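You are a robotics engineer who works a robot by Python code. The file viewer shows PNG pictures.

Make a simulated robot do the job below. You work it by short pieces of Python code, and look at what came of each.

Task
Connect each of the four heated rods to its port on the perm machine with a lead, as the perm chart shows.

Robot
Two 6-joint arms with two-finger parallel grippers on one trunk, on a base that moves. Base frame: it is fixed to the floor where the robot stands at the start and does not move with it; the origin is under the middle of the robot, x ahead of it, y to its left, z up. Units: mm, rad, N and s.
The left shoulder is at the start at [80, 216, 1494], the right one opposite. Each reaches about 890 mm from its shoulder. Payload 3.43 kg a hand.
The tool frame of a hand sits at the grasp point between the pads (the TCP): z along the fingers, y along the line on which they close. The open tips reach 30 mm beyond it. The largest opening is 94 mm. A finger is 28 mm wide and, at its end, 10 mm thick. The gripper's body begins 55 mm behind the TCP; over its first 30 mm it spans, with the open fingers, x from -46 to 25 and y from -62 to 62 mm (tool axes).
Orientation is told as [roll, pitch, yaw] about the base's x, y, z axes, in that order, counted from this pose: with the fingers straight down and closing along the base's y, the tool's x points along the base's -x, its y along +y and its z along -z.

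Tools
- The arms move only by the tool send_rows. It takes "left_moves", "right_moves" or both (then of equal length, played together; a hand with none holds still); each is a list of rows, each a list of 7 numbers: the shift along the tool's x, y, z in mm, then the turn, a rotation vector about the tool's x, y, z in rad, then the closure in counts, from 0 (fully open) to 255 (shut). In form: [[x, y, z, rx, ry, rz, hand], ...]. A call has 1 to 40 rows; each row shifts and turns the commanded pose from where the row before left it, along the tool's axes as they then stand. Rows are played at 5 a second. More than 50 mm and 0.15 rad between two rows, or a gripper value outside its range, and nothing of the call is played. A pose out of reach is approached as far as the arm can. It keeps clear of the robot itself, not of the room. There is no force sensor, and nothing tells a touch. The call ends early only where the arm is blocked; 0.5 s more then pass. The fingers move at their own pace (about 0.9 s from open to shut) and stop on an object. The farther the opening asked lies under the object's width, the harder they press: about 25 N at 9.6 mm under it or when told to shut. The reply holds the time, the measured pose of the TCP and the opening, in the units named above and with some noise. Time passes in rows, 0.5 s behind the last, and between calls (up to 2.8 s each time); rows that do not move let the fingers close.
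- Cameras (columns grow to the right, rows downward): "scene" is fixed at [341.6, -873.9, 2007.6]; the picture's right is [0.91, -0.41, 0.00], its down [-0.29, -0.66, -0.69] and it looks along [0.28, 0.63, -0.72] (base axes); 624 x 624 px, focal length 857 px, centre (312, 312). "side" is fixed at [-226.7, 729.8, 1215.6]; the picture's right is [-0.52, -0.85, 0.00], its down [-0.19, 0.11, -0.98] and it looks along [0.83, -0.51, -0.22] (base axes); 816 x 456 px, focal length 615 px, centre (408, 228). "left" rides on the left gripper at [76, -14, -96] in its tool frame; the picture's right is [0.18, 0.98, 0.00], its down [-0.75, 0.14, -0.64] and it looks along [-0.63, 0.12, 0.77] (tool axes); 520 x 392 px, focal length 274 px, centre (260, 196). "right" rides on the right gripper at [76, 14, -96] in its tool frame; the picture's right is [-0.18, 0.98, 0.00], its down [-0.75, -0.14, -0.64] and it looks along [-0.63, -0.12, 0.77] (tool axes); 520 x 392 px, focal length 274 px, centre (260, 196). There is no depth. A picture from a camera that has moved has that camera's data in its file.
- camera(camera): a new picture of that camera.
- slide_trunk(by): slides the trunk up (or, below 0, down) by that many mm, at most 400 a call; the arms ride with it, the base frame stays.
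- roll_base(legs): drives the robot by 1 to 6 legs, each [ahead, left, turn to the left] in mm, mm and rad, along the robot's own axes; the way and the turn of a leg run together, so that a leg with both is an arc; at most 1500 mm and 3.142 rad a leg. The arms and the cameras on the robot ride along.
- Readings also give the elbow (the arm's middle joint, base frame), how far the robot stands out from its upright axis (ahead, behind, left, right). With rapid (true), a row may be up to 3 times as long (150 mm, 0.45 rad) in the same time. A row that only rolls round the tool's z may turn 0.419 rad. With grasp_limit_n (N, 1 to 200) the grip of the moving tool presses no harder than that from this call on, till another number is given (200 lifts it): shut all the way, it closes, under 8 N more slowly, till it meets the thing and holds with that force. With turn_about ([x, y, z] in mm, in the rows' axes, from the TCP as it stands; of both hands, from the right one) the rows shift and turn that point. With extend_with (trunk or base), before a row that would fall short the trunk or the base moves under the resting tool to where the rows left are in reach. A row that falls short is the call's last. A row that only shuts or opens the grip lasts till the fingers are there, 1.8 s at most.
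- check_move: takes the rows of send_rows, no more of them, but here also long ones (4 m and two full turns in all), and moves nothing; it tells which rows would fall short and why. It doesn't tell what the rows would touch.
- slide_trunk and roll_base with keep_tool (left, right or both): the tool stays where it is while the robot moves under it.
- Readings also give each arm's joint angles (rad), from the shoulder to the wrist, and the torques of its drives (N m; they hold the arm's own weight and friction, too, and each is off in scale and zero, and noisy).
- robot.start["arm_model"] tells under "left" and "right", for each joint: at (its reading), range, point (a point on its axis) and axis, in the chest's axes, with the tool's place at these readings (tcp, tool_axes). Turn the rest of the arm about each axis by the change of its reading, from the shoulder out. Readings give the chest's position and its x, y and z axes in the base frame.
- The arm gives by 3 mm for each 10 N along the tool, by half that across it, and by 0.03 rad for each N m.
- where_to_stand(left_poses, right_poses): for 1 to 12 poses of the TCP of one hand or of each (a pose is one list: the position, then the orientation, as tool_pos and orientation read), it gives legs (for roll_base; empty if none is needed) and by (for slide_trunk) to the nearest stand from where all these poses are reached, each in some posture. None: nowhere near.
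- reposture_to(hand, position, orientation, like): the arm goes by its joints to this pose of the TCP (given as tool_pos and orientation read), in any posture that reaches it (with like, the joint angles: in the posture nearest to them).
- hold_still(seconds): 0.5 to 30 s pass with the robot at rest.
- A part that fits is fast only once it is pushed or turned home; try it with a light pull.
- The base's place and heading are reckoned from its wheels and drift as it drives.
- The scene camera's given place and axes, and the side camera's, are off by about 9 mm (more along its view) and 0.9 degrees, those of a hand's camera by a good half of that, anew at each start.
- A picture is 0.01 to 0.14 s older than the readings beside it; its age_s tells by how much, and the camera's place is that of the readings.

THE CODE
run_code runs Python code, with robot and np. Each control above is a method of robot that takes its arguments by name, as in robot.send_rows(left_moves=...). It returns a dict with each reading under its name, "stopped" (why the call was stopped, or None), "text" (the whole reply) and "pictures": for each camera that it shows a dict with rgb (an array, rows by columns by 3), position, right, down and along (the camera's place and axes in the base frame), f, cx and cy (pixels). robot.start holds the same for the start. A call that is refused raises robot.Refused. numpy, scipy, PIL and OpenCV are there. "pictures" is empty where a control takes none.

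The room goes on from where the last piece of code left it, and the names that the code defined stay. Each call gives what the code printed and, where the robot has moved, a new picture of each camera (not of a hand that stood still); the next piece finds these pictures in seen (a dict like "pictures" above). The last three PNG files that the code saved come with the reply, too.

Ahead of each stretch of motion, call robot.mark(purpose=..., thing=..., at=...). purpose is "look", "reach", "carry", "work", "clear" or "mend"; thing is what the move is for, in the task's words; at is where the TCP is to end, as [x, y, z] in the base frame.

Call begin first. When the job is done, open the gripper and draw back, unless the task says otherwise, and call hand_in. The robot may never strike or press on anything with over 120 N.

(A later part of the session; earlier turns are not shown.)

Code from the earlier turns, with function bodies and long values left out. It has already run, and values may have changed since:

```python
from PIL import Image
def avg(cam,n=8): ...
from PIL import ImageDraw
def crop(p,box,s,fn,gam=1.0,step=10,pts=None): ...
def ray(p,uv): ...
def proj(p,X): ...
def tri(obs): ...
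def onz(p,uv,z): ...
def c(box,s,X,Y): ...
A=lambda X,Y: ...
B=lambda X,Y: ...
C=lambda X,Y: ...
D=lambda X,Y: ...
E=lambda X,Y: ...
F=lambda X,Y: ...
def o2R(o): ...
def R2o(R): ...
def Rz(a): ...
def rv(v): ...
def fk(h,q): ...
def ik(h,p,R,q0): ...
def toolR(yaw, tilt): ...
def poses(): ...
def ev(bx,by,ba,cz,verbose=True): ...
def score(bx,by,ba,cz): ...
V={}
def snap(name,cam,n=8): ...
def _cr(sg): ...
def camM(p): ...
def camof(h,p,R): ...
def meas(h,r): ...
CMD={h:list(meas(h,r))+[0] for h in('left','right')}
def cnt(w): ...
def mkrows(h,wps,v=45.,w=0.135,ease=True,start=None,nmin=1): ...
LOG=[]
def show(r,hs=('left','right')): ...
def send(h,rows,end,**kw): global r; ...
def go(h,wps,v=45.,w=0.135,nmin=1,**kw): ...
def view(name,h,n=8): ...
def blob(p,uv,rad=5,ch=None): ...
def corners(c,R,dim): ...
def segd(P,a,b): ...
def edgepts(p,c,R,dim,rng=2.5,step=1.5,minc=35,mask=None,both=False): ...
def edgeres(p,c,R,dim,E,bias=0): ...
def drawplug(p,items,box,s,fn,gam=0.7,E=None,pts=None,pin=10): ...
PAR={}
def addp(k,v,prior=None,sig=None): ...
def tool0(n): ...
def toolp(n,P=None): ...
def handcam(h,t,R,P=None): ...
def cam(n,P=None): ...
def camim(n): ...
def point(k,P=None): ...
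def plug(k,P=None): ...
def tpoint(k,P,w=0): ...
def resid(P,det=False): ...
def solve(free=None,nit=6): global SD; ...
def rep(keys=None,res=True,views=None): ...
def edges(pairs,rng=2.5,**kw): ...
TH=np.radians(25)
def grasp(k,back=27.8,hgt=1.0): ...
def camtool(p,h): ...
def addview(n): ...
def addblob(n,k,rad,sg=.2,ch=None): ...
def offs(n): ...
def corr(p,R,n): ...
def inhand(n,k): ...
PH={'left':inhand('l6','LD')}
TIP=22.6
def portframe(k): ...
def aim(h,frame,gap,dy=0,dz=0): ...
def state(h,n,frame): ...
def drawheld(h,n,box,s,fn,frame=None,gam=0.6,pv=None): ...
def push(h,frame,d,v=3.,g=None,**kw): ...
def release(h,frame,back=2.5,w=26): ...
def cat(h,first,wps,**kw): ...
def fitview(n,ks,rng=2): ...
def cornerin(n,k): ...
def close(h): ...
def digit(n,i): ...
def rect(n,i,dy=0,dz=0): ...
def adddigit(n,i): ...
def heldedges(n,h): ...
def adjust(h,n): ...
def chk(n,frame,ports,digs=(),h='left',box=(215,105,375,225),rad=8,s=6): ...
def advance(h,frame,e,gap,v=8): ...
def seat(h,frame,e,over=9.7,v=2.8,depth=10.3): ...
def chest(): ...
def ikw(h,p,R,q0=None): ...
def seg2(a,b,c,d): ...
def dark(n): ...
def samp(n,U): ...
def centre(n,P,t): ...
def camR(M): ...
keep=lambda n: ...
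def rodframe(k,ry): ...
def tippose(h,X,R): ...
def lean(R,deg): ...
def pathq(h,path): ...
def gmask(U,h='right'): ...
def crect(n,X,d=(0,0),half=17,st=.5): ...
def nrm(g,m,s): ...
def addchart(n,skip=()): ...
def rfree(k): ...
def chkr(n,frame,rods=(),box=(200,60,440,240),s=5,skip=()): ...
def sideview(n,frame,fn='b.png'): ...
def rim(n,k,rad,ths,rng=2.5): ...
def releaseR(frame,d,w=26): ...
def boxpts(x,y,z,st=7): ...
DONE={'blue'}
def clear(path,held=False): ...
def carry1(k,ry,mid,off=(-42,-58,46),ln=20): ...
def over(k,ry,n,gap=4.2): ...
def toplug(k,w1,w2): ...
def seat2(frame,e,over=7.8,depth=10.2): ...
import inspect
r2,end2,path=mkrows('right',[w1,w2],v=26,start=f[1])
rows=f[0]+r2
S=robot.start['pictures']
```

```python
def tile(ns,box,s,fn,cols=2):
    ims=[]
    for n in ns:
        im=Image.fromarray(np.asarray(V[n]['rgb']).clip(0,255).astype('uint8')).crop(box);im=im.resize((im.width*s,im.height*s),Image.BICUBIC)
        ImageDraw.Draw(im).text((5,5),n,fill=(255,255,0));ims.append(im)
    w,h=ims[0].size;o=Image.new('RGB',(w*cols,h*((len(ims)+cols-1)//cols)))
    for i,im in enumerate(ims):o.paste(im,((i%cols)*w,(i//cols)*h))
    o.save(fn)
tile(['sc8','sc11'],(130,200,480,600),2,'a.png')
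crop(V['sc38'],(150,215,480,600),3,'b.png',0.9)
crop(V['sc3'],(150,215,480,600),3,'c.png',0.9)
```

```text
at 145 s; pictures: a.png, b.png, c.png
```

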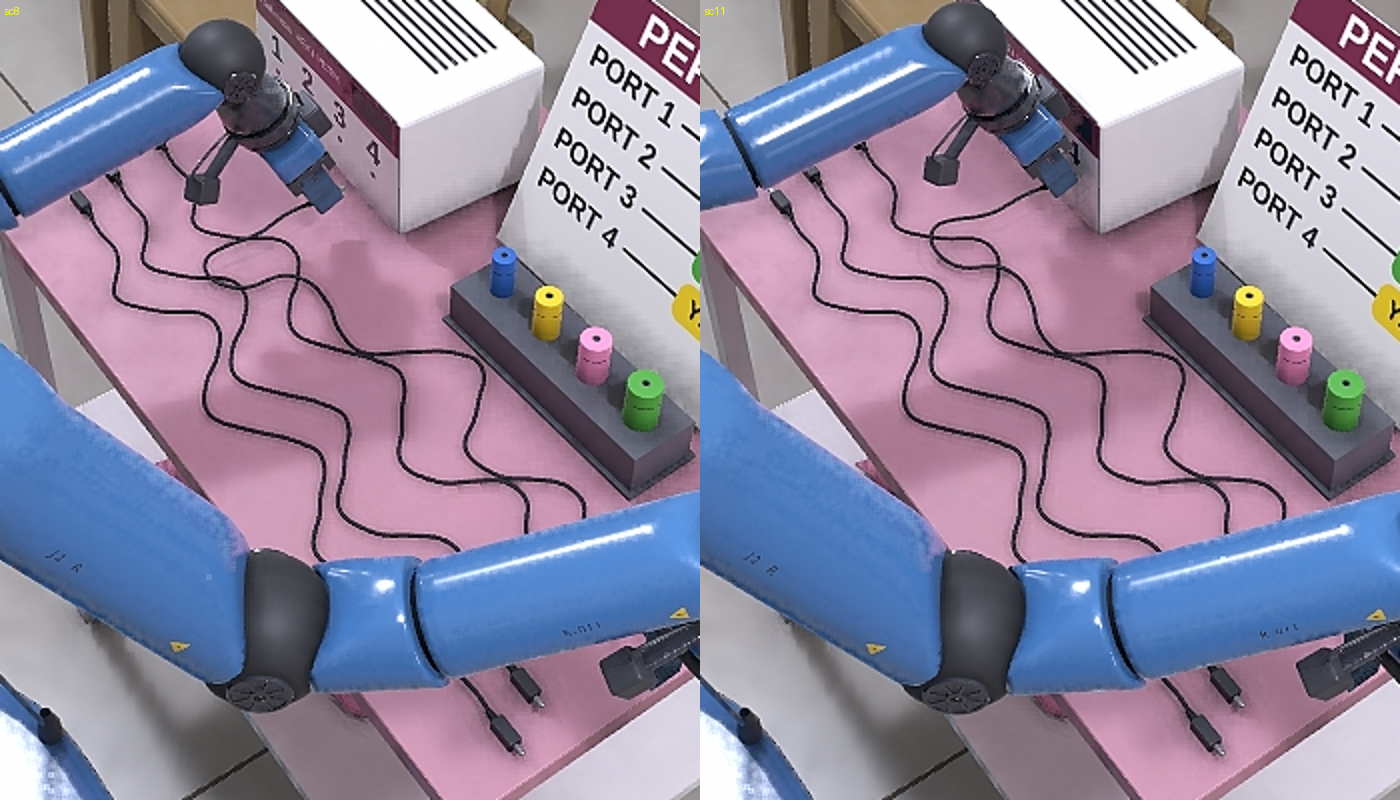

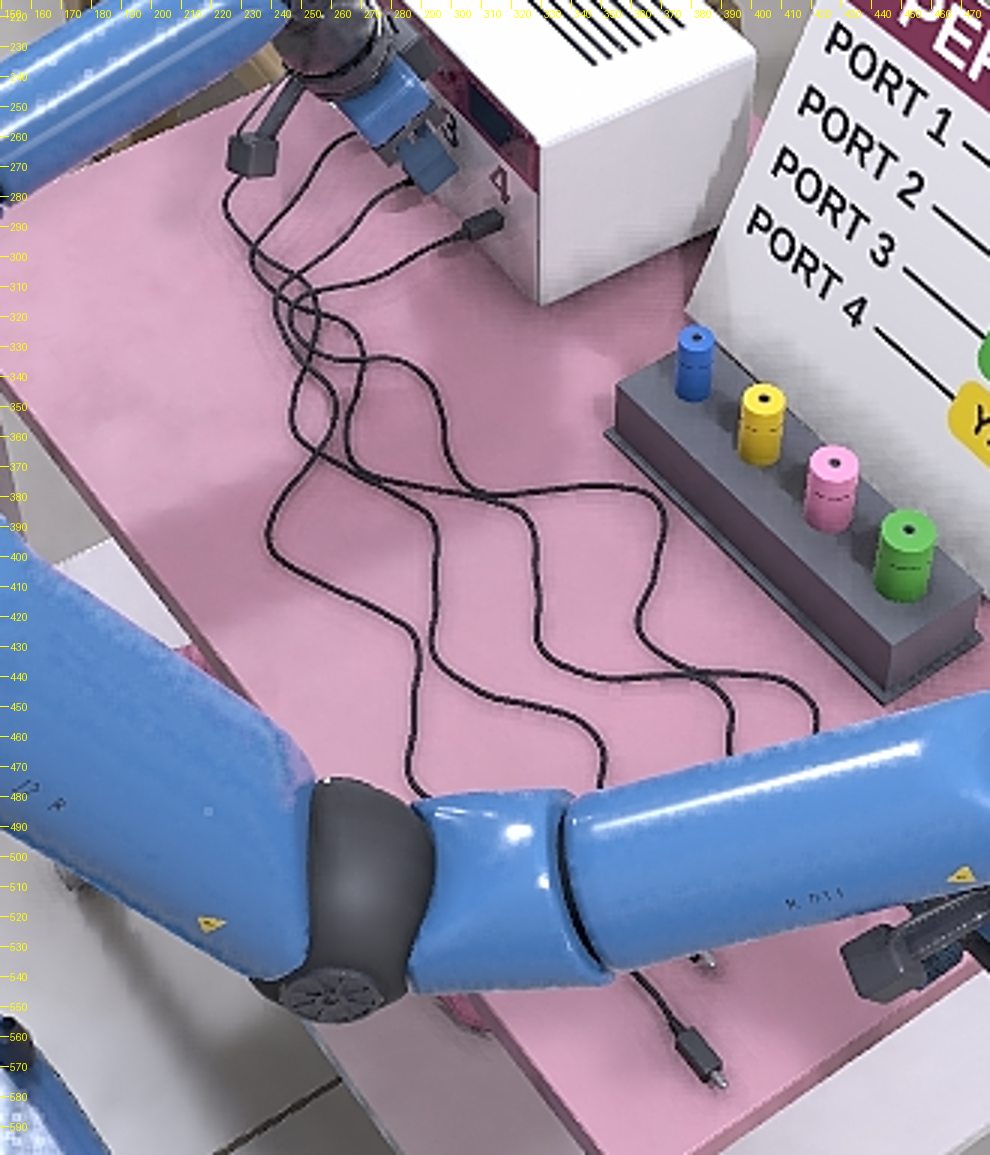

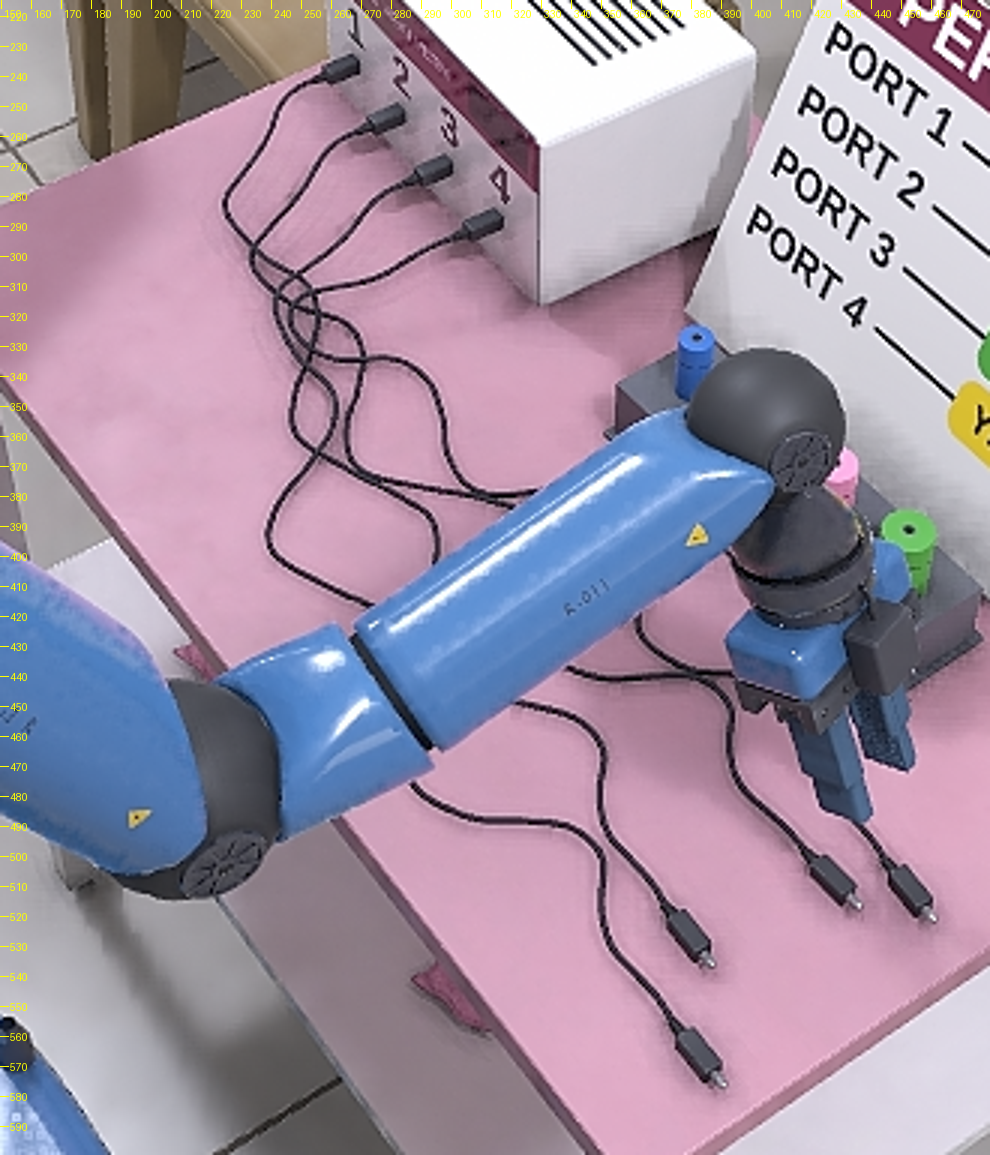

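```python
crop(V['sd13'],(230,200,630,380),4,'a.png',0.8)
crop(V['sd22'],(230,200,630,380),4,'b.png',0.8)
crop(V['sd30'],(230,200,630,380),4,'c.png',0.8)
```

```text
at 145 s; pictures: a.png, b.png, c.png
```

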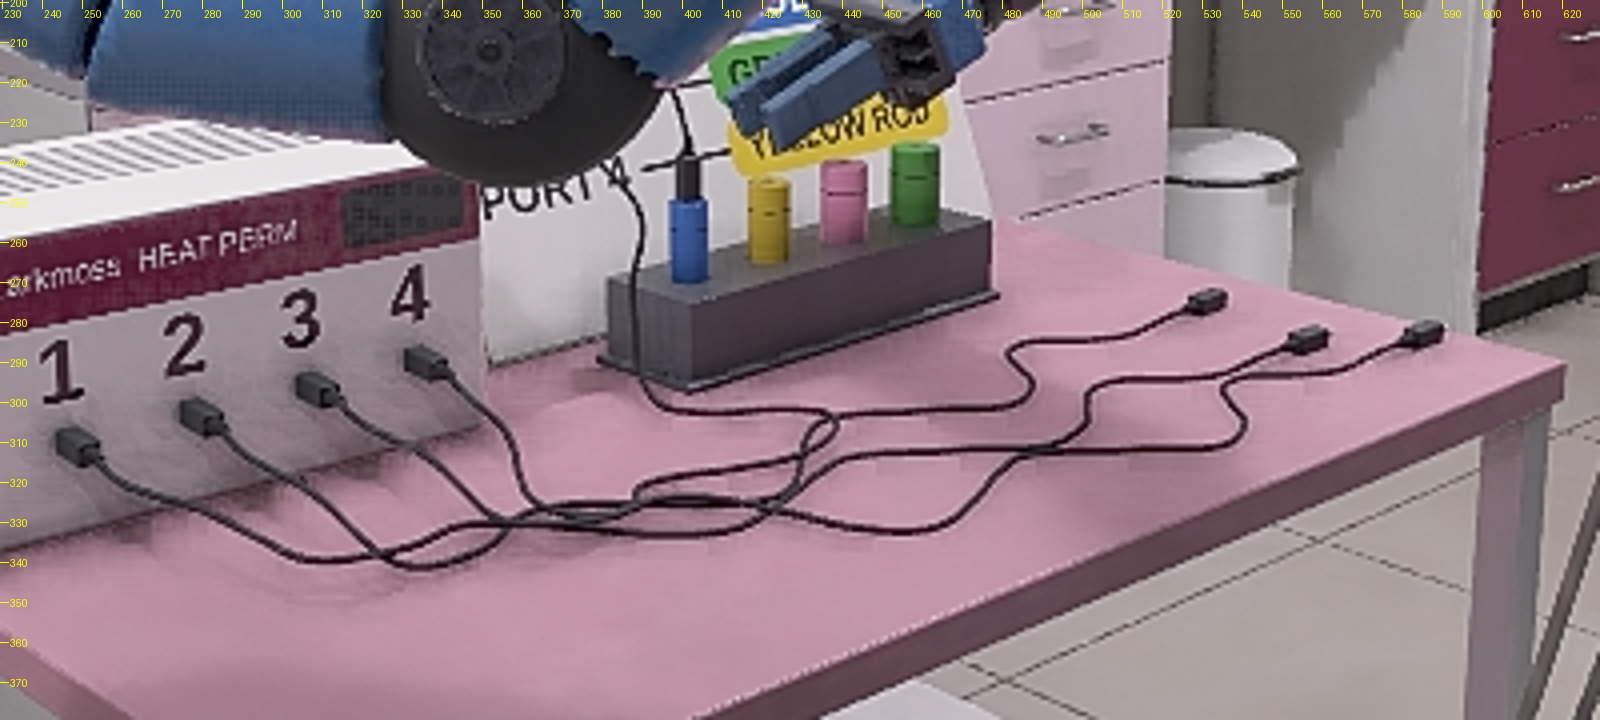

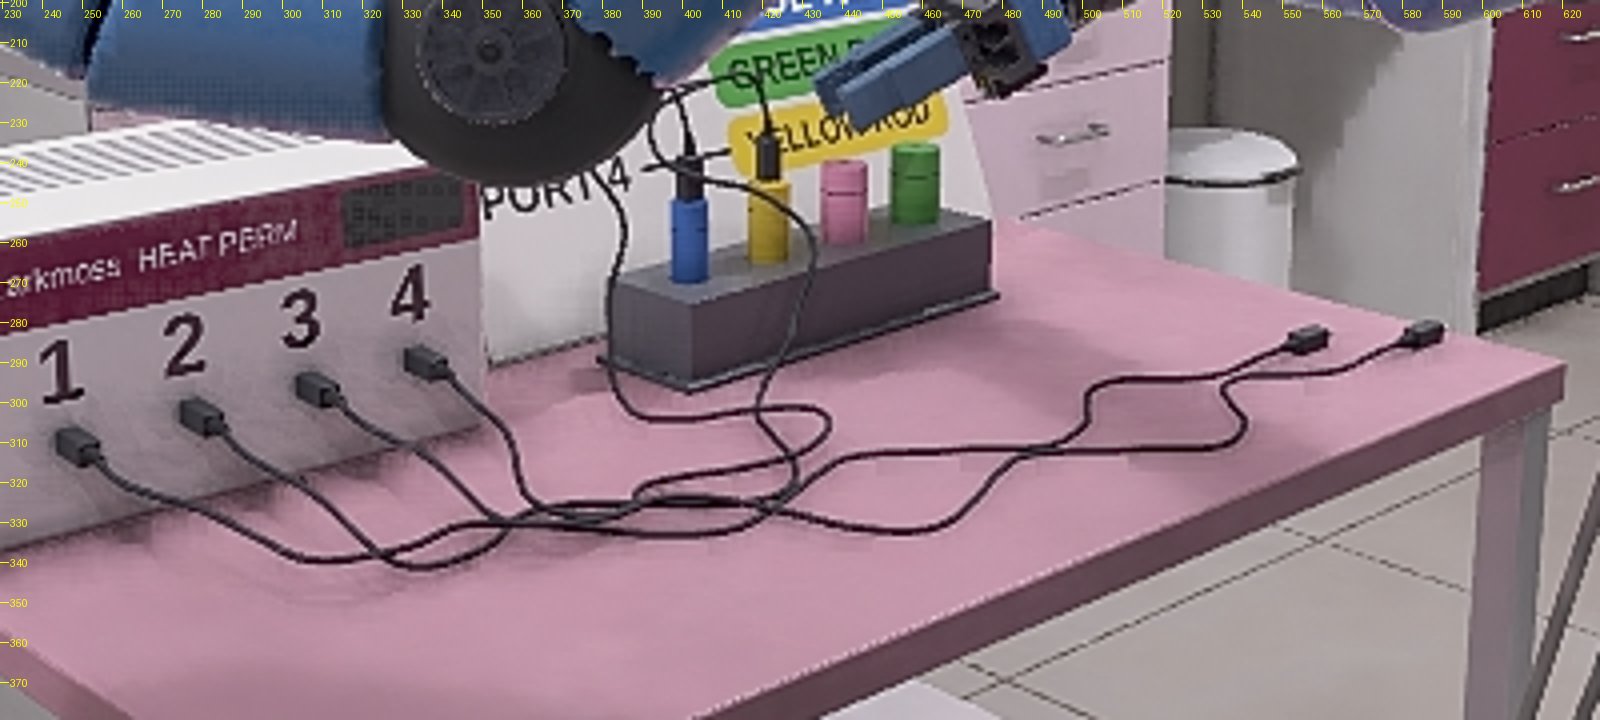

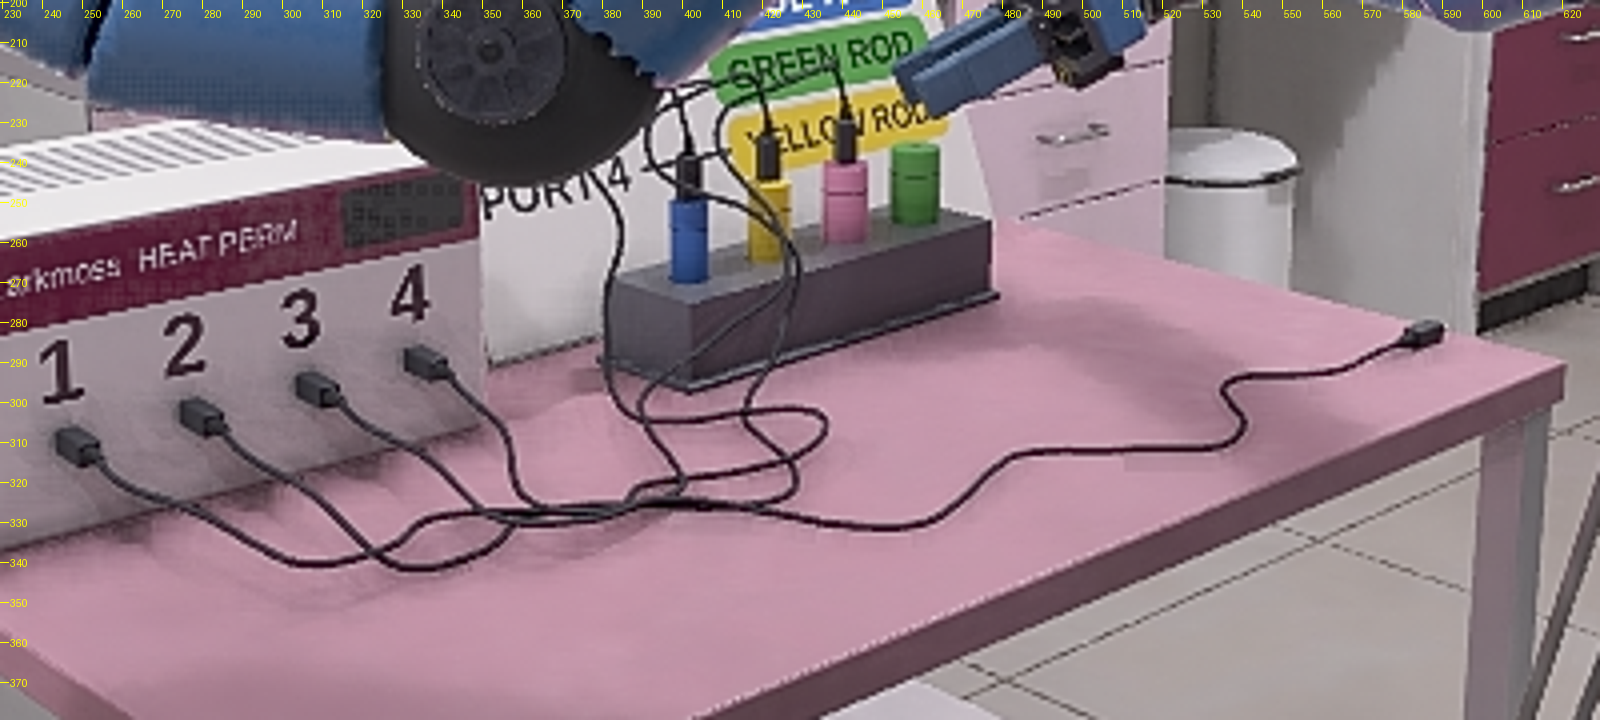

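```python
for k in ('RA','RB','RC','RD','LA','LB','LC','LD'):
    try:
        c_=plug(k)[0];print(k,c_,proj(cam('sc0'),c_),proj(cam('sd0'),c_))
    except Exception as ex: print(k,ex)
crop(V['sc0'],(340,405,440,485),11,'a.png',0.9)
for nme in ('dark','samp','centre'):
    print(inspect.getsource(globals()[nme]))
for i,l in enumerate(LOG[-60:]): pass
print(type(LOG),len(LOG))
tile(['r2','r3','r4','r5'],(0,0,520,392),2,'b.png')
```

```text
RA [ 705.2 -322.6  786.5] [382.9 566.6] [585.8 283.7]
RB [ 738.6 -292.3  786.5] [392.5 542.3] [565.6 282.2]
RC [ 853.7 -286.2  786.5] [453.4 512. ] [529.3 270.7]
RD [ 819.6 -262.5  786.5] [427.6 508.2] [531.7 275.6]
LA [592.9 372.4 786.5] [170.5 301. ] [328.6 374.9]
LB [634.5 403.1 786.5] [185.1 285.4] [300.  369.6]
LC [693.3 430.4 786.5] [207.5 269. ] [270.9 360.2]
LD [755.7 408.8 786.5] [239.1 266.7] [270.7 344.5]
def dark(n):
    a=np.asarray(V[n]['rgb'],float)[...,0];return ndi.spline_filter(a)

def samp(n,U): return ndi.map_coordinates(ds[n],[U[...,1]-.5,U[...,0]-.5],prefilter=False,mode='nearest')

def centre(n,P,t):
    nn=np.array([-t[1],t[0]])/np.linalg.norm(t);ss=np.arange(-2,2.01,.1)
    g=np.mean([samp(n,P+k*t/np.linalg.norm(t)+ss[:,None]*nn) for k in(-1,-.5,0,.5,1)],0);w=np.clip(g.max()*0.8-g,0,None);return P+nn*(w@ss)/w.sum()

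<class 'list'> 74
at 145 s; pictures: a.png
```

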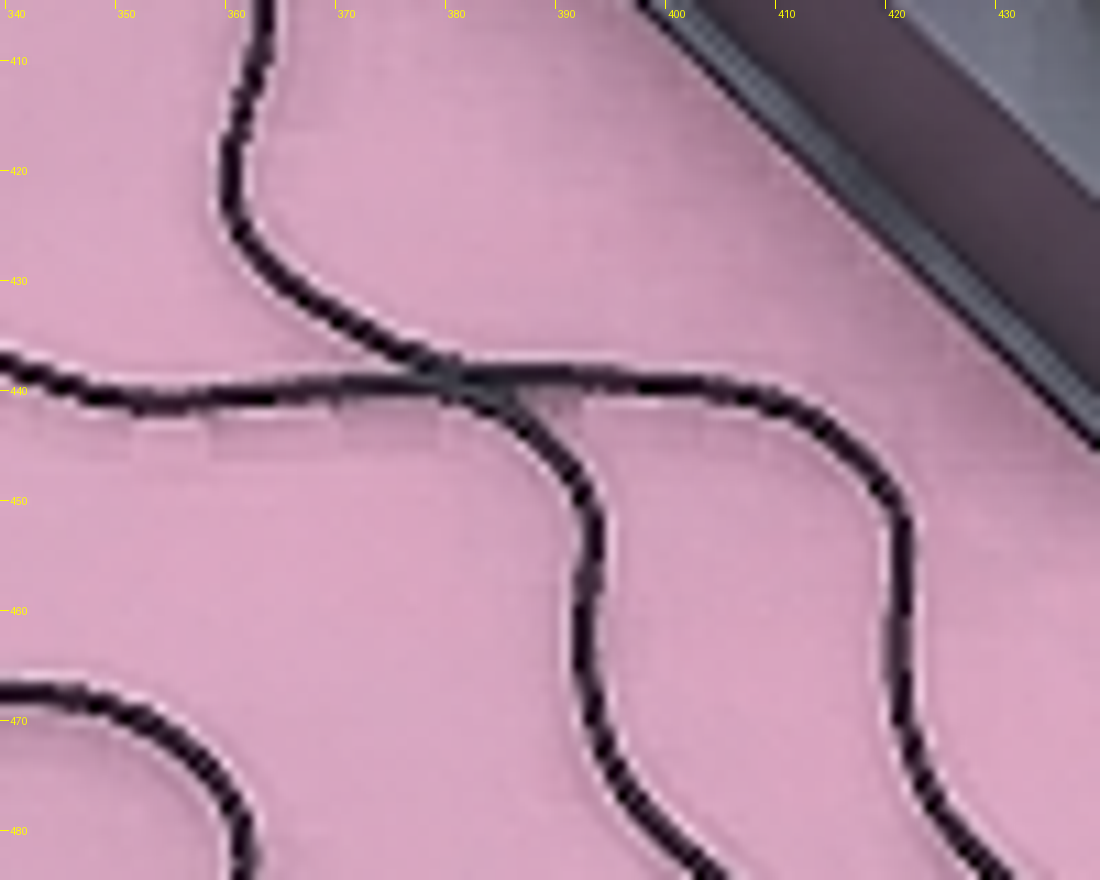

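```python
cs0=cam('sc0')
def bp(uv,z=783): return np.array([onz(cs0,np.array(u,float),z) for u in uv])
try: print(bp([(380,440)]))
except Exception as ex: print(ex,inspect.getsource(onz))
pathC=[(245,316),(262,321),(269,332),(268,345),(265,360),(269,371),(278,375),(300,379),(317,383),(326,390),(329,402),(329,415),(330,429),(338,437),(352,441),(365,440),(380,439)]
pathD=[(247,318),(250,330),(260,334),(277,333),(288,338),(295,349),(297,362),(301,374),(311,379),(330,378),(352,376),(364,379),(371,388),(368,402),(362,415),(361,424),(368,432),(380,439)]
tail3=[(380,439),(388,444),(393,452),(392,466),(396,477),(405,486),(420,501)]
tail4=[(380,439),(395,439),(412,442),(421,452),(421,470),(428,482),(445,503)]
def overl(n,box,s,fn):
    im=Image.fromarray((255*(np.asarray(V[n]['rgb'],float).clip(0,255)/255)**.8).astype('uint8')).crop(box);im=im.resize((im.width*s,im.height*s),Image.BICUBIC);d=ImageDraw.Draw(im)
    for P,col in((pathC,(0,90,255)),(pathD,(255,255,0)),(tail3,(0,255,0)),(tail4,(255,0,0))):
        for u in (proj(cam(n),bp(P))-box[:2])*s: d.ellipse([u[0]-3,u[1]-3,u[0]+3,u[1]+3],fill=col)
    im.save(fn)
overl('sd13',(330,255,570,345),6,'a.png');overl('sdr9',(330,255,570,345),6,'b.png');overl('r14',(0,0,520,300),3,'c.png')
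```

```text
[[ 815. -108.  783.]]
at 145 s; pictures: a.png, b.png, c.png
```

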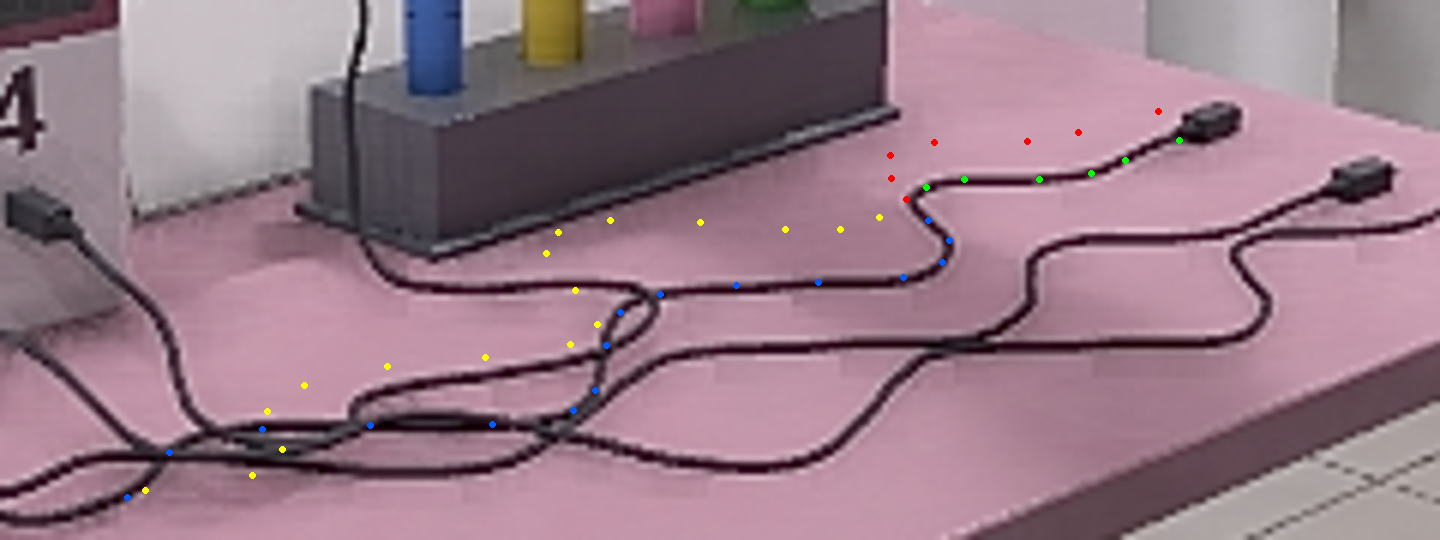

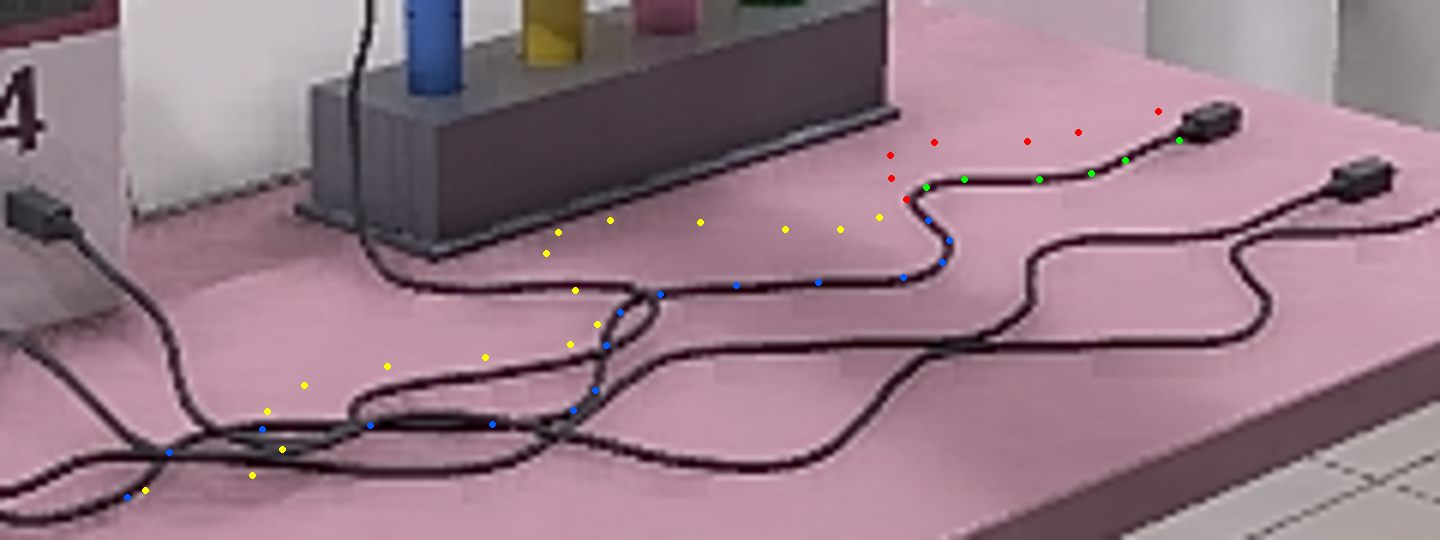

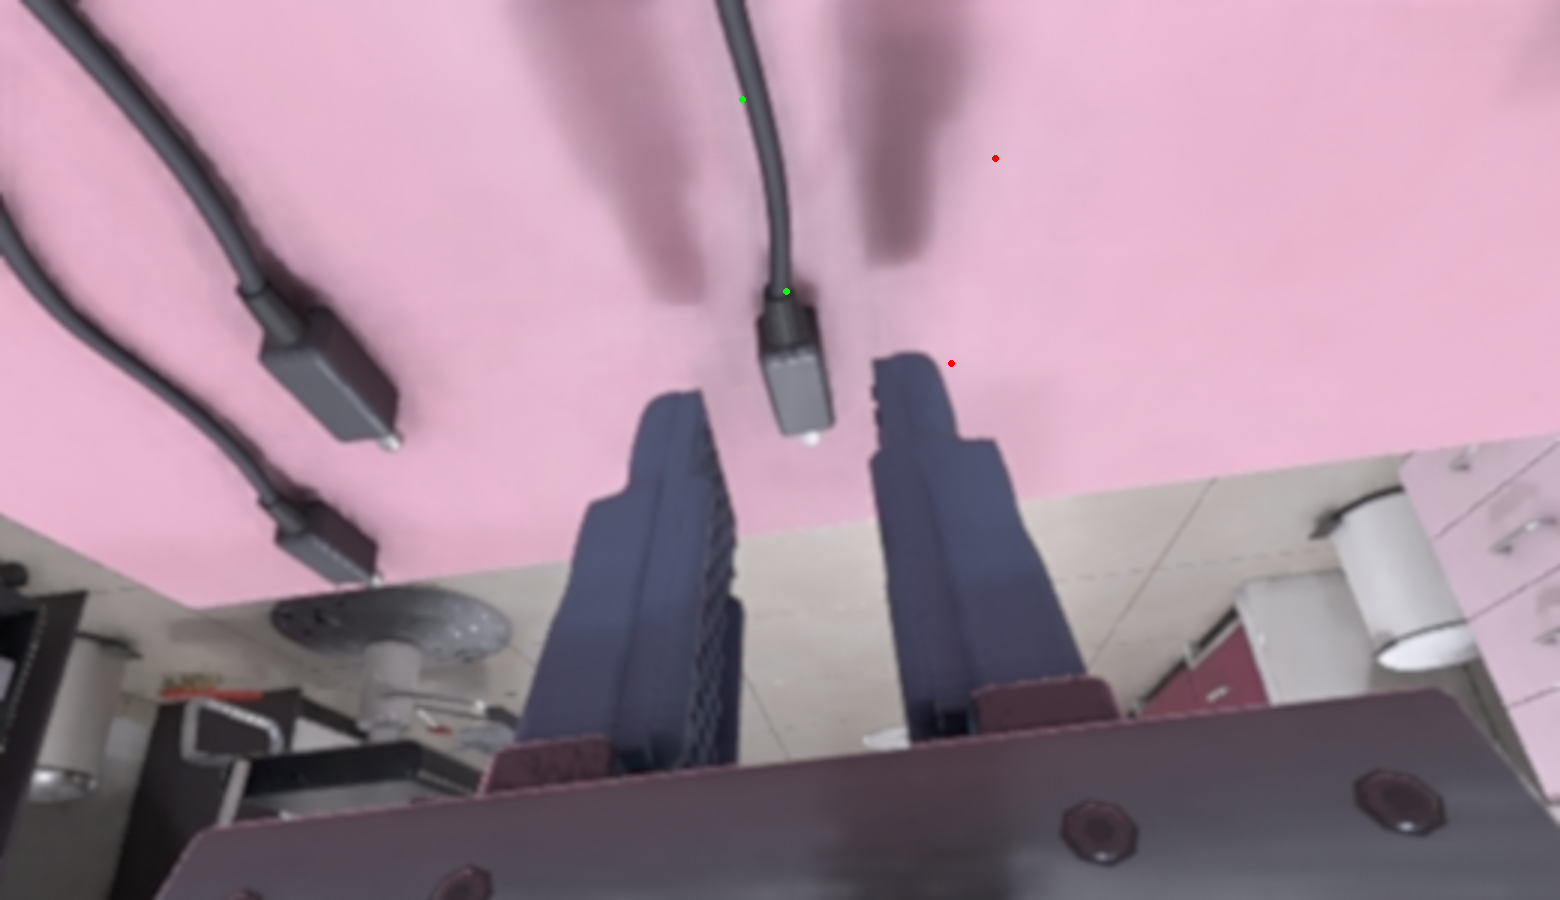

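```python
print(type(LOG[0]), LOG[0].keys() if isinstance(LOG[0],dict) else LOG[0])
print({k:np.round(v,1).tolist() for k,v in PAR.items() if not k.startswith('v_')})
for n in V:
    if n[0]=='l' and n not in('l0',):
        try:
            t,R=toolp(n);print(n,t.round(1),R[:,2].round(3),R[:,1].round(3))
        except Exception as ex: print(n,ex)
print(CMD['left'])
```

```text
<class 'tuple'> ('left', [array([650., 410., 925.]), array([[-0.8, -0.5,  0.2],
       [-0.5,  0.8,  0.1],
       [-0.2,  0. , -1. ]]), 163], {'stopped': None, 'text': "time: 7.5\nleft_tool_pos: [649.5, 409.1, 924.9]\nleft_orientation: [0.004, -0.214, 0.558]\nleft_grip_width: 33.6\nleft_joint angles: [0.284, 0.222, 0.0, 1.871, -0.023, -1.881, 0.073]\nleft_joint torques: [0.58, 13.63, 2.16, 7.79, -0.05, 0.1, -0.07]\nleft_elbow: [352.0, 252.5, 1003.7]\nright_tool_pos: [797.7, -437.5, 938.5]\nright_orientation: [-0.001, 0.0, 0.189]\nright_grip_width: 94.1\nright_joint angles: [0.618, 0.51, 0.0, 1.487, 0.0, -1.997, -0.618]\nright_joint torques: [0.14, 12.74, 0.17, 8.0, 0.37, -0.22, 0.12]\nright_elbow: [520.0, -311.0, 1048.4]\nleft joints allow a turn about the tool's z of: [2.967, -2.793]\ntrunk travel left (down, up): [-675.0, 165.0]\nrobot x, y, heading: [209.5, -29.6, 0.193]\nstands out: [553.0, 400.0, 396.0, 575.0]\nchest position: [209.6, -28.4, 1345.3]\nchest axes: [[0.9818, 0.1897, -0.0001], [-0.1897, 0.9818, 0.0], [0.0001, 0.0, 1.0]]", 'time': 7.5, 'left_tool_pos': [649.5, 409.1, 924.9], 'left_orientation': [0.004, -0.214, 0.558], 'left_grip_width': 33.6, 'left_joint angles': [0.284, 0.222, 0.0, 1.871, -0.023, -1.881, 0.073], 'left_joint torques': [0.58, 13.63, 2.16, 7.79, -0.05, 0.1, -0.07], 'left_elbow': [352.0, 252.5, 1003.7], 'right_tool_pos': [797.7, -437.5, 938.5], 'right_orientation':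 [-0.001, 0.0, 0.189], 'right_grip_width': 94.1, 'right_joint angles': [0.618, 0.51, 0.0, 1.487, 0.0, -1.997, -0.618], 'right_joint torques': [0.14, 12.74, 0.17, 8.0, 0.37, -0.22, 0.12], 'right_elbow': [520.0, -311.0, 1048.4], "left joints allow a turn about the tool's z of": [2.967, -2.793], 'trunk travel left (down, up)': [-675.0, 165.0], 'robot x, y, heading': [209.5, -29.6, 0.193], 'stands out': [553.0, 400.0, 396.0, 575.0], 'chest position': [209.6, -28.4, 1345.3], 'chest axes': [[0.9818, 0.1897, -0.0001], [-0.1897, 0.9818, 0.0], [0.0001, 0.0, 1.0]]})
{'he_left': [1.2, -0.2, -4.7, 5.9, -10.0, -1.5], 'f_left': [-0.1], 'he_right': [-3.3, -4.3, 2.7, -0.8, -11.2, -3.6], 'f_right': [0.1], 'fx_scene': [-2.0, 8.2, -6.8, 13.2, -0.5, -13.9], 'fx_side': [-3.7, 2.8, 2.9, 2.0, -4.6, -2.0], 'b_scene': [-0.0], 'b_side': [0.0], 'b_left': [-0.1], 'b_right': [-0.2], 'odo': [-1.5, 1.3, -0.3], 'tz': [780.9], 'dim': [25.2, 11.8, 11.1], 'mach': [832.7, 425.1, 830.2, 127.0, 61.9], 'hold': [899.5, 51.9, 876.6, 201.0, 62.0], 'd_blue': [0.0, 0.0, -0.1], 'd_yellow': [-0.0, 0.0, -0.0], 'd_pink': [-0.0, -0.1, 0.1], 'd_green': [0.0, 0.0, -0.0], 'scr': [24.6, -64.7, 39.0, 21.4], 'tip': [13.5, 1.0, 30.0], 'pl_LA': [592.9, 372.4, 1734.3], 'pl_LB': [634.5, 403.1, 1723.4], 'pl_LC': [693.3, 430.4, 1755.9], 'pl_LD': [755.7, 408.8, 1705.8], 'pl_RA': [705.2, -322.6, -1410.4], 'pl_RB': [738.6, -292.3, -1416.8], 'pl_RC': [853.7, -286.2, -1463.7], 'pl_RD': [819.6, -262.5, -1352.1], 'pt_m_tl': [829.8, 468.4, 926.1], 'pt_m_tr': [863.9, 198.7, 926.3], 'pt_m_br': [865.2, 197.5, 784.3], 'pt_h_fl': [853.4, 80.4, 782.2], 'pt_h_fr': [905.5, -174.0, 782.8], 'pt_h_tfl': [858.3, 75.2, 830.3], 'pt_h_tfr': [908.6, -168.2, 831.5], 'pt_t_fl': [501.5, 433.0, 779.0], 'pt_t_fr': [644.2, -370.4, 778.4], 'pt_cross': [818.7, -108.1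, 781.9], 'pt_g1': [832.7, 424.9, 861.8], 'pt_g2': [840.6, 363.1, 862.4], 'pt_g3': [848.5, 301.5, 862.6], 'pt_g4': [856.3, 240.0, 862.4], 'pt_g2l27': [840.5, 363.7, 855.3], 'pt_g3l27': [848.5, 301.1, 856.4], 'pt_g2l28': [840.6, 363.3, 857.3], 'pt_g3l28': [848.5, 301.2, 857.8], 'pt_g2l29': [840.6, 363.3, 861.3], 'pt_g3l29': [847.9, 305.9, 857.7], 'pt_g2l30': [840.6, 363.3, 860.4], 'pt_g3l30': [848.0, 305.3, 858.0], 'pt_g1l35': [832.8, 424.2, 856.0], 'pt_g2l35': [840.3, 365.5, 854.2], 'pt_g4l35': [856.3, 240.5, 858.9], 'pt_g1l36': [832.7, 424.9, 859.2], 'pt_g4l36': [856.3, 240.5, 858.9], 'pt_g1l37': [832.7, 425.0, 860.5], 'pt_g4l37': [856.3, 240.5, 858.9], 'pt_g1l38': [832.7, 425.0, 860.5], 'pt_g4l38': [856.3, 240.5, 858.9], 'pl_RB2': [733.2, -259.6, -1429.7], 'pt_k0': [988.2, 125.1, 867.6], 'pt_k1': [993.2, 96.4, 867.8], 'pt_k2': [998.0, 68.7, 867.9], 'pt_k3': [1003.3, 38.0, 868.0], 'pt_k4': [1024.9, -84.1, 867.8], 'pt_k5': [1031.0, -118.6, 867.8], 'pt_k6': [1036.6, -150.1, 867.9], 'pt_k7': [1043.4, -189.7, 868.0], 'pt_k8': [1048.3, -214.8, 867.3], 'pt_k9': [1004.9, 128.0, 909.1], 'pt_k10': [1009.7, 99.2, 909.8], 'pt_k11': [1014.5, 71.5, 909.7], 'pt_k12': [1020.2, 41.3, 909.1]}
l1 [ 543.1  743.6 1099.5] [-0. -0. -1.] [-0.2  1.  -0. ]
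l2 [544.1 743.7 949.3] [-0. -0. -1.] [-0.2  1.  -0. ]
l3 [649.  409.2 925.2] [ 0.2  0.1 -1. ] [-0.5  0.8  0. ]
l4 [748.8 345.6 888. ] [-0.1  0.5 -0.9] [-1.  -0.2 -0. ]
l5 [761.1 384.3 837.8] [-0.1  0.4 -0.9] [-1.  -0.1  0. ]
l6 [756.9 393.1 813.6] [-0.1  0.4 -0.9] [-1.  -0.1 -0. ]
l7 [756.8 394.2 813.7] [-0.1  0.4 -0.9] [-1.  -0.1 -0. ]
l8 [789.  231.8 856.8] [ 0.4  0.1 -0.9] [-0.1  1.  -0. ]
l9 [815.1 235.7 857.5] [ 0.4  0.1 -0.9] [-0.1  1.   0. ]
l10 [824.4 236.7 857.9] [ 0.4  0.1 -0.9] [-0.1  1.   0. ]
l11 [828.7 237.3 857.9] [ 0.4  0.1 -0.9] [-0.1  1.   0. ]
l12 [829.  237.4 857.9] [ 0.4  0.1 -0.9] [-0.1  1.   0. ]
l13 [828.4 237.3 857.1] [ 0.4  0.1 -0.9] [-0.1  1.   0. ]
l14 [828.1 237.1 857.2] [ 0.4  0.1 -0.9] [-0.1  1.   0. ]
l15 [808.3 235.5 897.3] [ 0.4  0.1 -0.9] [-0.1  1.   0. ]
l16 [695.4 407.2 836.4] [-0.1  0.4 -0.9] [-1.  -0.2  0. ]
l17 [695.6 415.1 814.4] [-0.1  0.4 -0.9] [-1.  -0.2  0. ]
l18 [696.  414.5 813.3] [-0.1  0.4 -0.9] [-1.  -0.2  0. ]
l19 [785.2 356.7 858.1] [ 0.4  0.1 -0.9] [-0.1  1.  -0. ]
l20 [799.9 358.2 858.4] [ 0.4  0.1 -0.9] [-0.1  1.  -0. ]
l21 [813.5 360.2 858.7] [ 0.4  0.1 -0.9] [-0.1  1.  -0. ]
l22 [812.8 359.9 857.9] [ 0.4  0.1 -0.9] [-0.1  1.  -0. ]
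l23 [792.8 357.8 898.9] [ 0.4  0.1 -0.9] [-0.1  1.   0. ]
l24 [638.7 377.2 836.6] [-0.1  0.4 -0.9] [-1.  -0.1 -0. ]
l25 [636.8 386.8 814.6] [-0.1  0.4 -0.9] [-1.  -0.1 -0. ]
l26 [636.4 386.7 813. ] [-0.1  0.4 -0.9] [-1.  -0.1 -0. ]
l27 [774.9 417.5 856.9] [ 0.4  0.1 -0.9] [-0.1  1.  -0. ]
l28 [792.3 419.3 856.7] [ 0.4  0.1 -0.9] [-0.1  1.  -0. ]
l29 [805.1 421.1 857.6] [ 0.4  0.  -0.9] [-0.1  1.  -0. ]
l30 [804.7 420.9 856.9] [ 0.4  0.1 -0.9] [-0.1  1.  -0. ]
l31 [784.2 420.2 898.2] [ 0.4  0.1 -0.9] [-0.1  1.   0. ]
l32 [597.3 347.7 837.2] [-0.1  0.4 -0.9] [-1.  -0.2 -0. ]
l33 [595.5 357.6 814.8] [-0.1  0.4 -0.9] [-1.  -0.2  0. ]
l34 [595.4 357.9 815.6] [-0.1  0.4 -0.9] [-1.  -0.2  0. ]
l35 [795.6 293.7 857.5] [ 0.4  0.1 -0.9] [-0.1  1.   0. ]
l36 [807.9 297.3 859. ] [ 0.4  0.1 -0.9] [-0.1  1.   0. ]
l37 [822.  298.9 859.4] [ 0.4  0.1 -0.9] [-0.1  1.   0. ]
l38 [821.1 298.9 858.7] [ 0.4  0.1 -0.9] [-0.1  1.  -0. ]
l39 [803.2 297.9 899.2] [ 0.4  0.1 -0.9] [-0.1  1.   0. ]
[array([ 625.,  690., 1010.]), array([[-0.9, -0.4,  0.3],
       [-0.4,  0.9,  0.1],
       [-0.3,  0. , -1. ]]), 0]
at 145 s; pictures: none, as the robot has not moved
```

```python
for i,(h_,en,rr_) in enumerate(LOG):
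    if h_=='left' or 'left' in str(h_):
        try: print(i,rr_['time'],np.round(en[0],1),np.round(np.array(rr_['left_tool_pos'])-en[0],1),en[2],rr_['left_grip_width'],rr_['left_joint torques'])
        except Exception as ex: print(i,ex)
print(LOG[-1][2]['text'])
print(TH,TIP,PH['left'],[point('p%d'%i) for i in (1,2,3,4)])
tile(['l14','l15','l23','l39'],(100,0,420,260),2,'a.png')
crop(V['cF'],(205,220,345,400),6,'b.png',0.9)
```

```text
0 7.5 [650. 410. 925.] [-0.5 -0.9 -0.1] 163 33.6 [0.58, 13.63, 2.16, 7.79, -0.05, 0.1, -0.07]
1 10.4 [747.5 345.7 887.4] [0.8 0.3 0.6] 174 30.3 [-0.48, 18.88, 1.97, 8.26, -0.79, -0.04, -0.04]
2 11.7 [759.2 383.8 836.4] [2.  1.  3.3] 184 26.7 [-0.21, 19.19, 2.11, 7.99, -0.66, 0.1, 0.03]
3 13.0 [755.7 393.6 813.3] [ 1.6  0.1 -0.5] 184 26.7 [0.21, 19.06, 2.23, 8.35, -0.56, 0.06, 0.06]
4 13.7 [756.3 394.5 814.2] [ 0.4  0.3 -0.3] 255 11.4 [0.46, 19.0, 2.13, 7.49, -0.65, -0.06, -0.06]
5 17.2 [788.1 232.3 857.2] [ 1.5 -0.3 -0. ] 255 11.4 [0.65, 14.95, 2.08, 8.79, -0.07, 0.41, 0.08]
6 18.4 [814.4 236.  857.8] [ 0.8  0.2 -0.8] 255 11.4 [0.35, 16.11, 2.26, 9.18, -0.04, 0.35, -0.06]
7 20.1 [829.5 237.9 857.7] [-3.9 -1.3  1.1] 255 11.4 [1.17, 22.46, 2.39, 10.11, -0.49, 2.47, -0.03]
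8 21.1 [835.4 239.  857.7] [-6.2 -0.7  0.3] 255 11.4 [1.62, 23.37, 2.2, 10.55, -0.72, 3.0, -0.05]
9 21.7 [838.4 239.3 857.7] [-9.  -1.   0.5] 255 11.4 [1.56, 26.92, 2.48, 11.08, -0.88, 4.62, -0.02]
10 23.1 [826.2 237.5 857.7] [ 2.6  0.7 -0.1] 255 11.3 [-0.6, 16.08, 1.94, 8.34, -0.04, 0.14, -0.01]
11 23.6 [824.6 237.3 857.7] [ 3.2  0.8 -1.3] 255 11.3 [-0.5, 13.42, 2.17, 7.49, 0.06, -0.9, 0.0]
12 25.6 [808.2 235.2 898.5] [ 1.2  0.2 -1.6] 184 26.2 [0.75, 17.44, 2.34, 8.93, -0.06, 0.41, -0.13]
13 28.9 [696.8 405.8 836.2] [-1.2  2.4 -0. ] 184 26.2 [-0.35, 15.56, 2.09, 7.66, -0.55, 0.13, 0.02]
14 29.8 [696.2 414.9 814.7] [-0.3  1.4 -2.4] 184 26.2 [0.1, 16.94, 2.08, 8.09, -0.57, 0.07, -0.03]
15 30.5 [696.2 414.9 814.7] [-0.1 -0.2 -1.1] 255 11.3 [0.19, 16.5, 2.23, 8.17, -0.58, 0.01, -0.1]
16 34.0 [783.9 356.9 857.6] [ 1.9 -0.  -0.4] 255 11.5 [-0.11, 16.15, 2.26, 9.21, -0.07, 0.49, 0.01]
17 34.9 [799.1 358.7 857.7] [ 1.8 -0.1  0.3] 255 11.5 [0.44, 16.72, 1.94, 8.99, 0.04, 0.54, -0.01]
18 37.1 [821.9 361.8 857.5] [-7.6 -1.1  0.4] 255 11.5 [-0.97, 25.31, 2.22, 10.16, 0.5, 4.08, 0.03]
19 38.3 [809.2 360.1 857.5] [ 4.8 -0.   0.9] 255 11.5 [-0.58, 14.58, 2.19, 7.5, 0.12, -0.67, 0.0]
20 40.2 [792.8 358.  898.2] [0.2 1.3 0.7] 184 26.3 [0.34, 16.62, 2.25, 8.64, 0.01, 0.45, 0.02]
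21 43.4 [638.3 378.1 837. ] [-0.1  0.  -0.5] 184 26.3 [0.48, 13.27, 2.2, 8.3, -0.62, -0.04, -0.04]
22 44.2 [636.5 388.6 815.6] [ 0.1 -1.5 -2.1] 184 26.3 [0.0, 13.01, 1.85, 8.04, -0.55, 0.09, -0.03]
23 44.9 [636.5 388.6 815.6] [ 0.3 -1.6 -2.6] 255 11.3 [0.09, 12.9, 2.53, 8.3, -0.64, 0.09, 0.02]
24 48.4 [775.1 418.2 857.9] [-0.3 -0.1 -1.6] 255 11.3 [0.41, 17.57, 2.14, 8.83, 0.13, 0.56, 0.02]
25 49.7 [791.  420.7 857.8] [ 0.5 -1.4 -1.2] 255 11.3 [-0.13, 17.45, 2.14, 8.84, 0.08, 0.33, -0.04]
26 51.7 [812.9 424.  858. ] [-7.4 -1.5 -0.1] 255 11.2 [-1.67, 25.98, 1.82, 10.66, 0.54, 3.78, 0.03]
27 53.1 [800.2 422.4 858. ] [ 4.7 -0.8 -1. ] 255 11.2 [1.52, 15.26, 2.04, 7.43, -0.46, -0.97, 0.04]
28 55.1 [784.5 420.4 898.7] [-0.2 -0.1 -0.8] 184 26.2 [0.46, 17.9, 2.29, 7.96, 0.08, 0.41, 0.02]
29 58.4 [597.  347.4 837. ] [ 0.7  1.1 -0. ] 184 26.2 [-0.03, 10.16, 2.48, 8.61, -0.57, -0.08, -0.09]
30 59.2 [595.2 357.9 815.6] [ 0.5  0.3 -0.8] 184 26.2 [0.43, 11.1, 2.12, 8.09, -0.52, 0.16, -0.07]
31 59.9 [595.2 357.9 815.6] [0.4 0.1 0.4] 255 11.2 [0.17, 10.95, 2.46, 8.43, -0.63, 0.01, -0.01]
32 63.5 [794.6 295.8 858.8] [ 1.3 -1.1 -0.7] 255 11.2 [0.35, 16.16, 1.96, 9.07, -0.05, 0.38, 0.02]
33 64.4 [807.3 298.9 860. ] [ 1.4 -1.9 -0.5] 255 11.2 [0.34, 16.13, 2.5, 9.16, -0.04, 0.51, -0.06]
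34 67.0 [830.4 301.5 859.8] [-8.4 -2.3 -0.8] 255 11.2 [0.77, 27.15, 2.17, 11.09, 0.04, 4.69, -0.04]
35 68.4 [817.7 299.9 859.8] [ 4.1 -1.6 -1.9] 255 11.2 [1.11, 14.66, 2.4, 8.21, -0.3, -0.53, -0.02]
36 70.4 [801.5 297.8 900.5] [ 2.4  0.4 -1.1] 184 26.2 [0.0, 16.96, 2.37, 8.66, -0.15, 0.34, 0.04]
37 73.5 [ 625.  690. 1010.] [-0.4 -2.7 -3.1] 0 93.8 [-0.55, 20.66, 1.62, 8.56, 0.01, 0.37, 0.06]
time: 145.1
left_tool_pos: [624.4, 687.0, 1007.1]
left_orientation: [0.001, -0.31, 0.453]
left_grip_width: 93.8
left_joint angles: [0.775, 0.698, 0.0, 1.344, 0.155, -1.766, -0.463]
left_joint torques: [-0.1, 21.14, 1.94, 8.24, 0.1, 0.25, -0.03]
left_elbow: [396.7, 413.2, 1092.4]
right_tool_pos: [850.8, -305.5, 1002.9]
right_orientation: [0.009, 1.146, -1.894]
right_grip_width: 93.5
right_joint angles: [0.7, 0.511, 0.0, 1.304, 1.187, -1.829, 1.723]
right_joint torques: [-0.41, 12.95, 0.05, 7.45, 1.64, 0.02, -0.03]
right_elbow: [513.6, -327.6, 1047.6]
right joints allow a turn about the tool's z of: [1.222, -4.712]
trunk travel left (down, up): [-675.0, 165.0]
robot x, y, heading: [214.2, -29.9, 0.189]
stands out: [642.0, 400.0, 687.0, 618.0]
chest position: [211.6, -28.1, 1344.5]
chest axes: [[0.9818, 0.1897, -0.0002], [-0.1897, 0.9818, 0.0001], [0.0002, 0.0, 1.0]]
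0.4363323129985824 22.6 (array([-1.4,  0. , 32.3]), array([[-0.9,  0. , -0.4],
       [ 0. ,  1. ,  0. ],
       [ 0.4,  0. , -0.9]])) [array([832.7, 425.1, 830.2]), array([840.5, 363.7, 830.2]), array([848.4, 302.3, 830.2]), array([856.2, 240.8, 830.2])]
at 145 s; pictures: a.png, b.png
```

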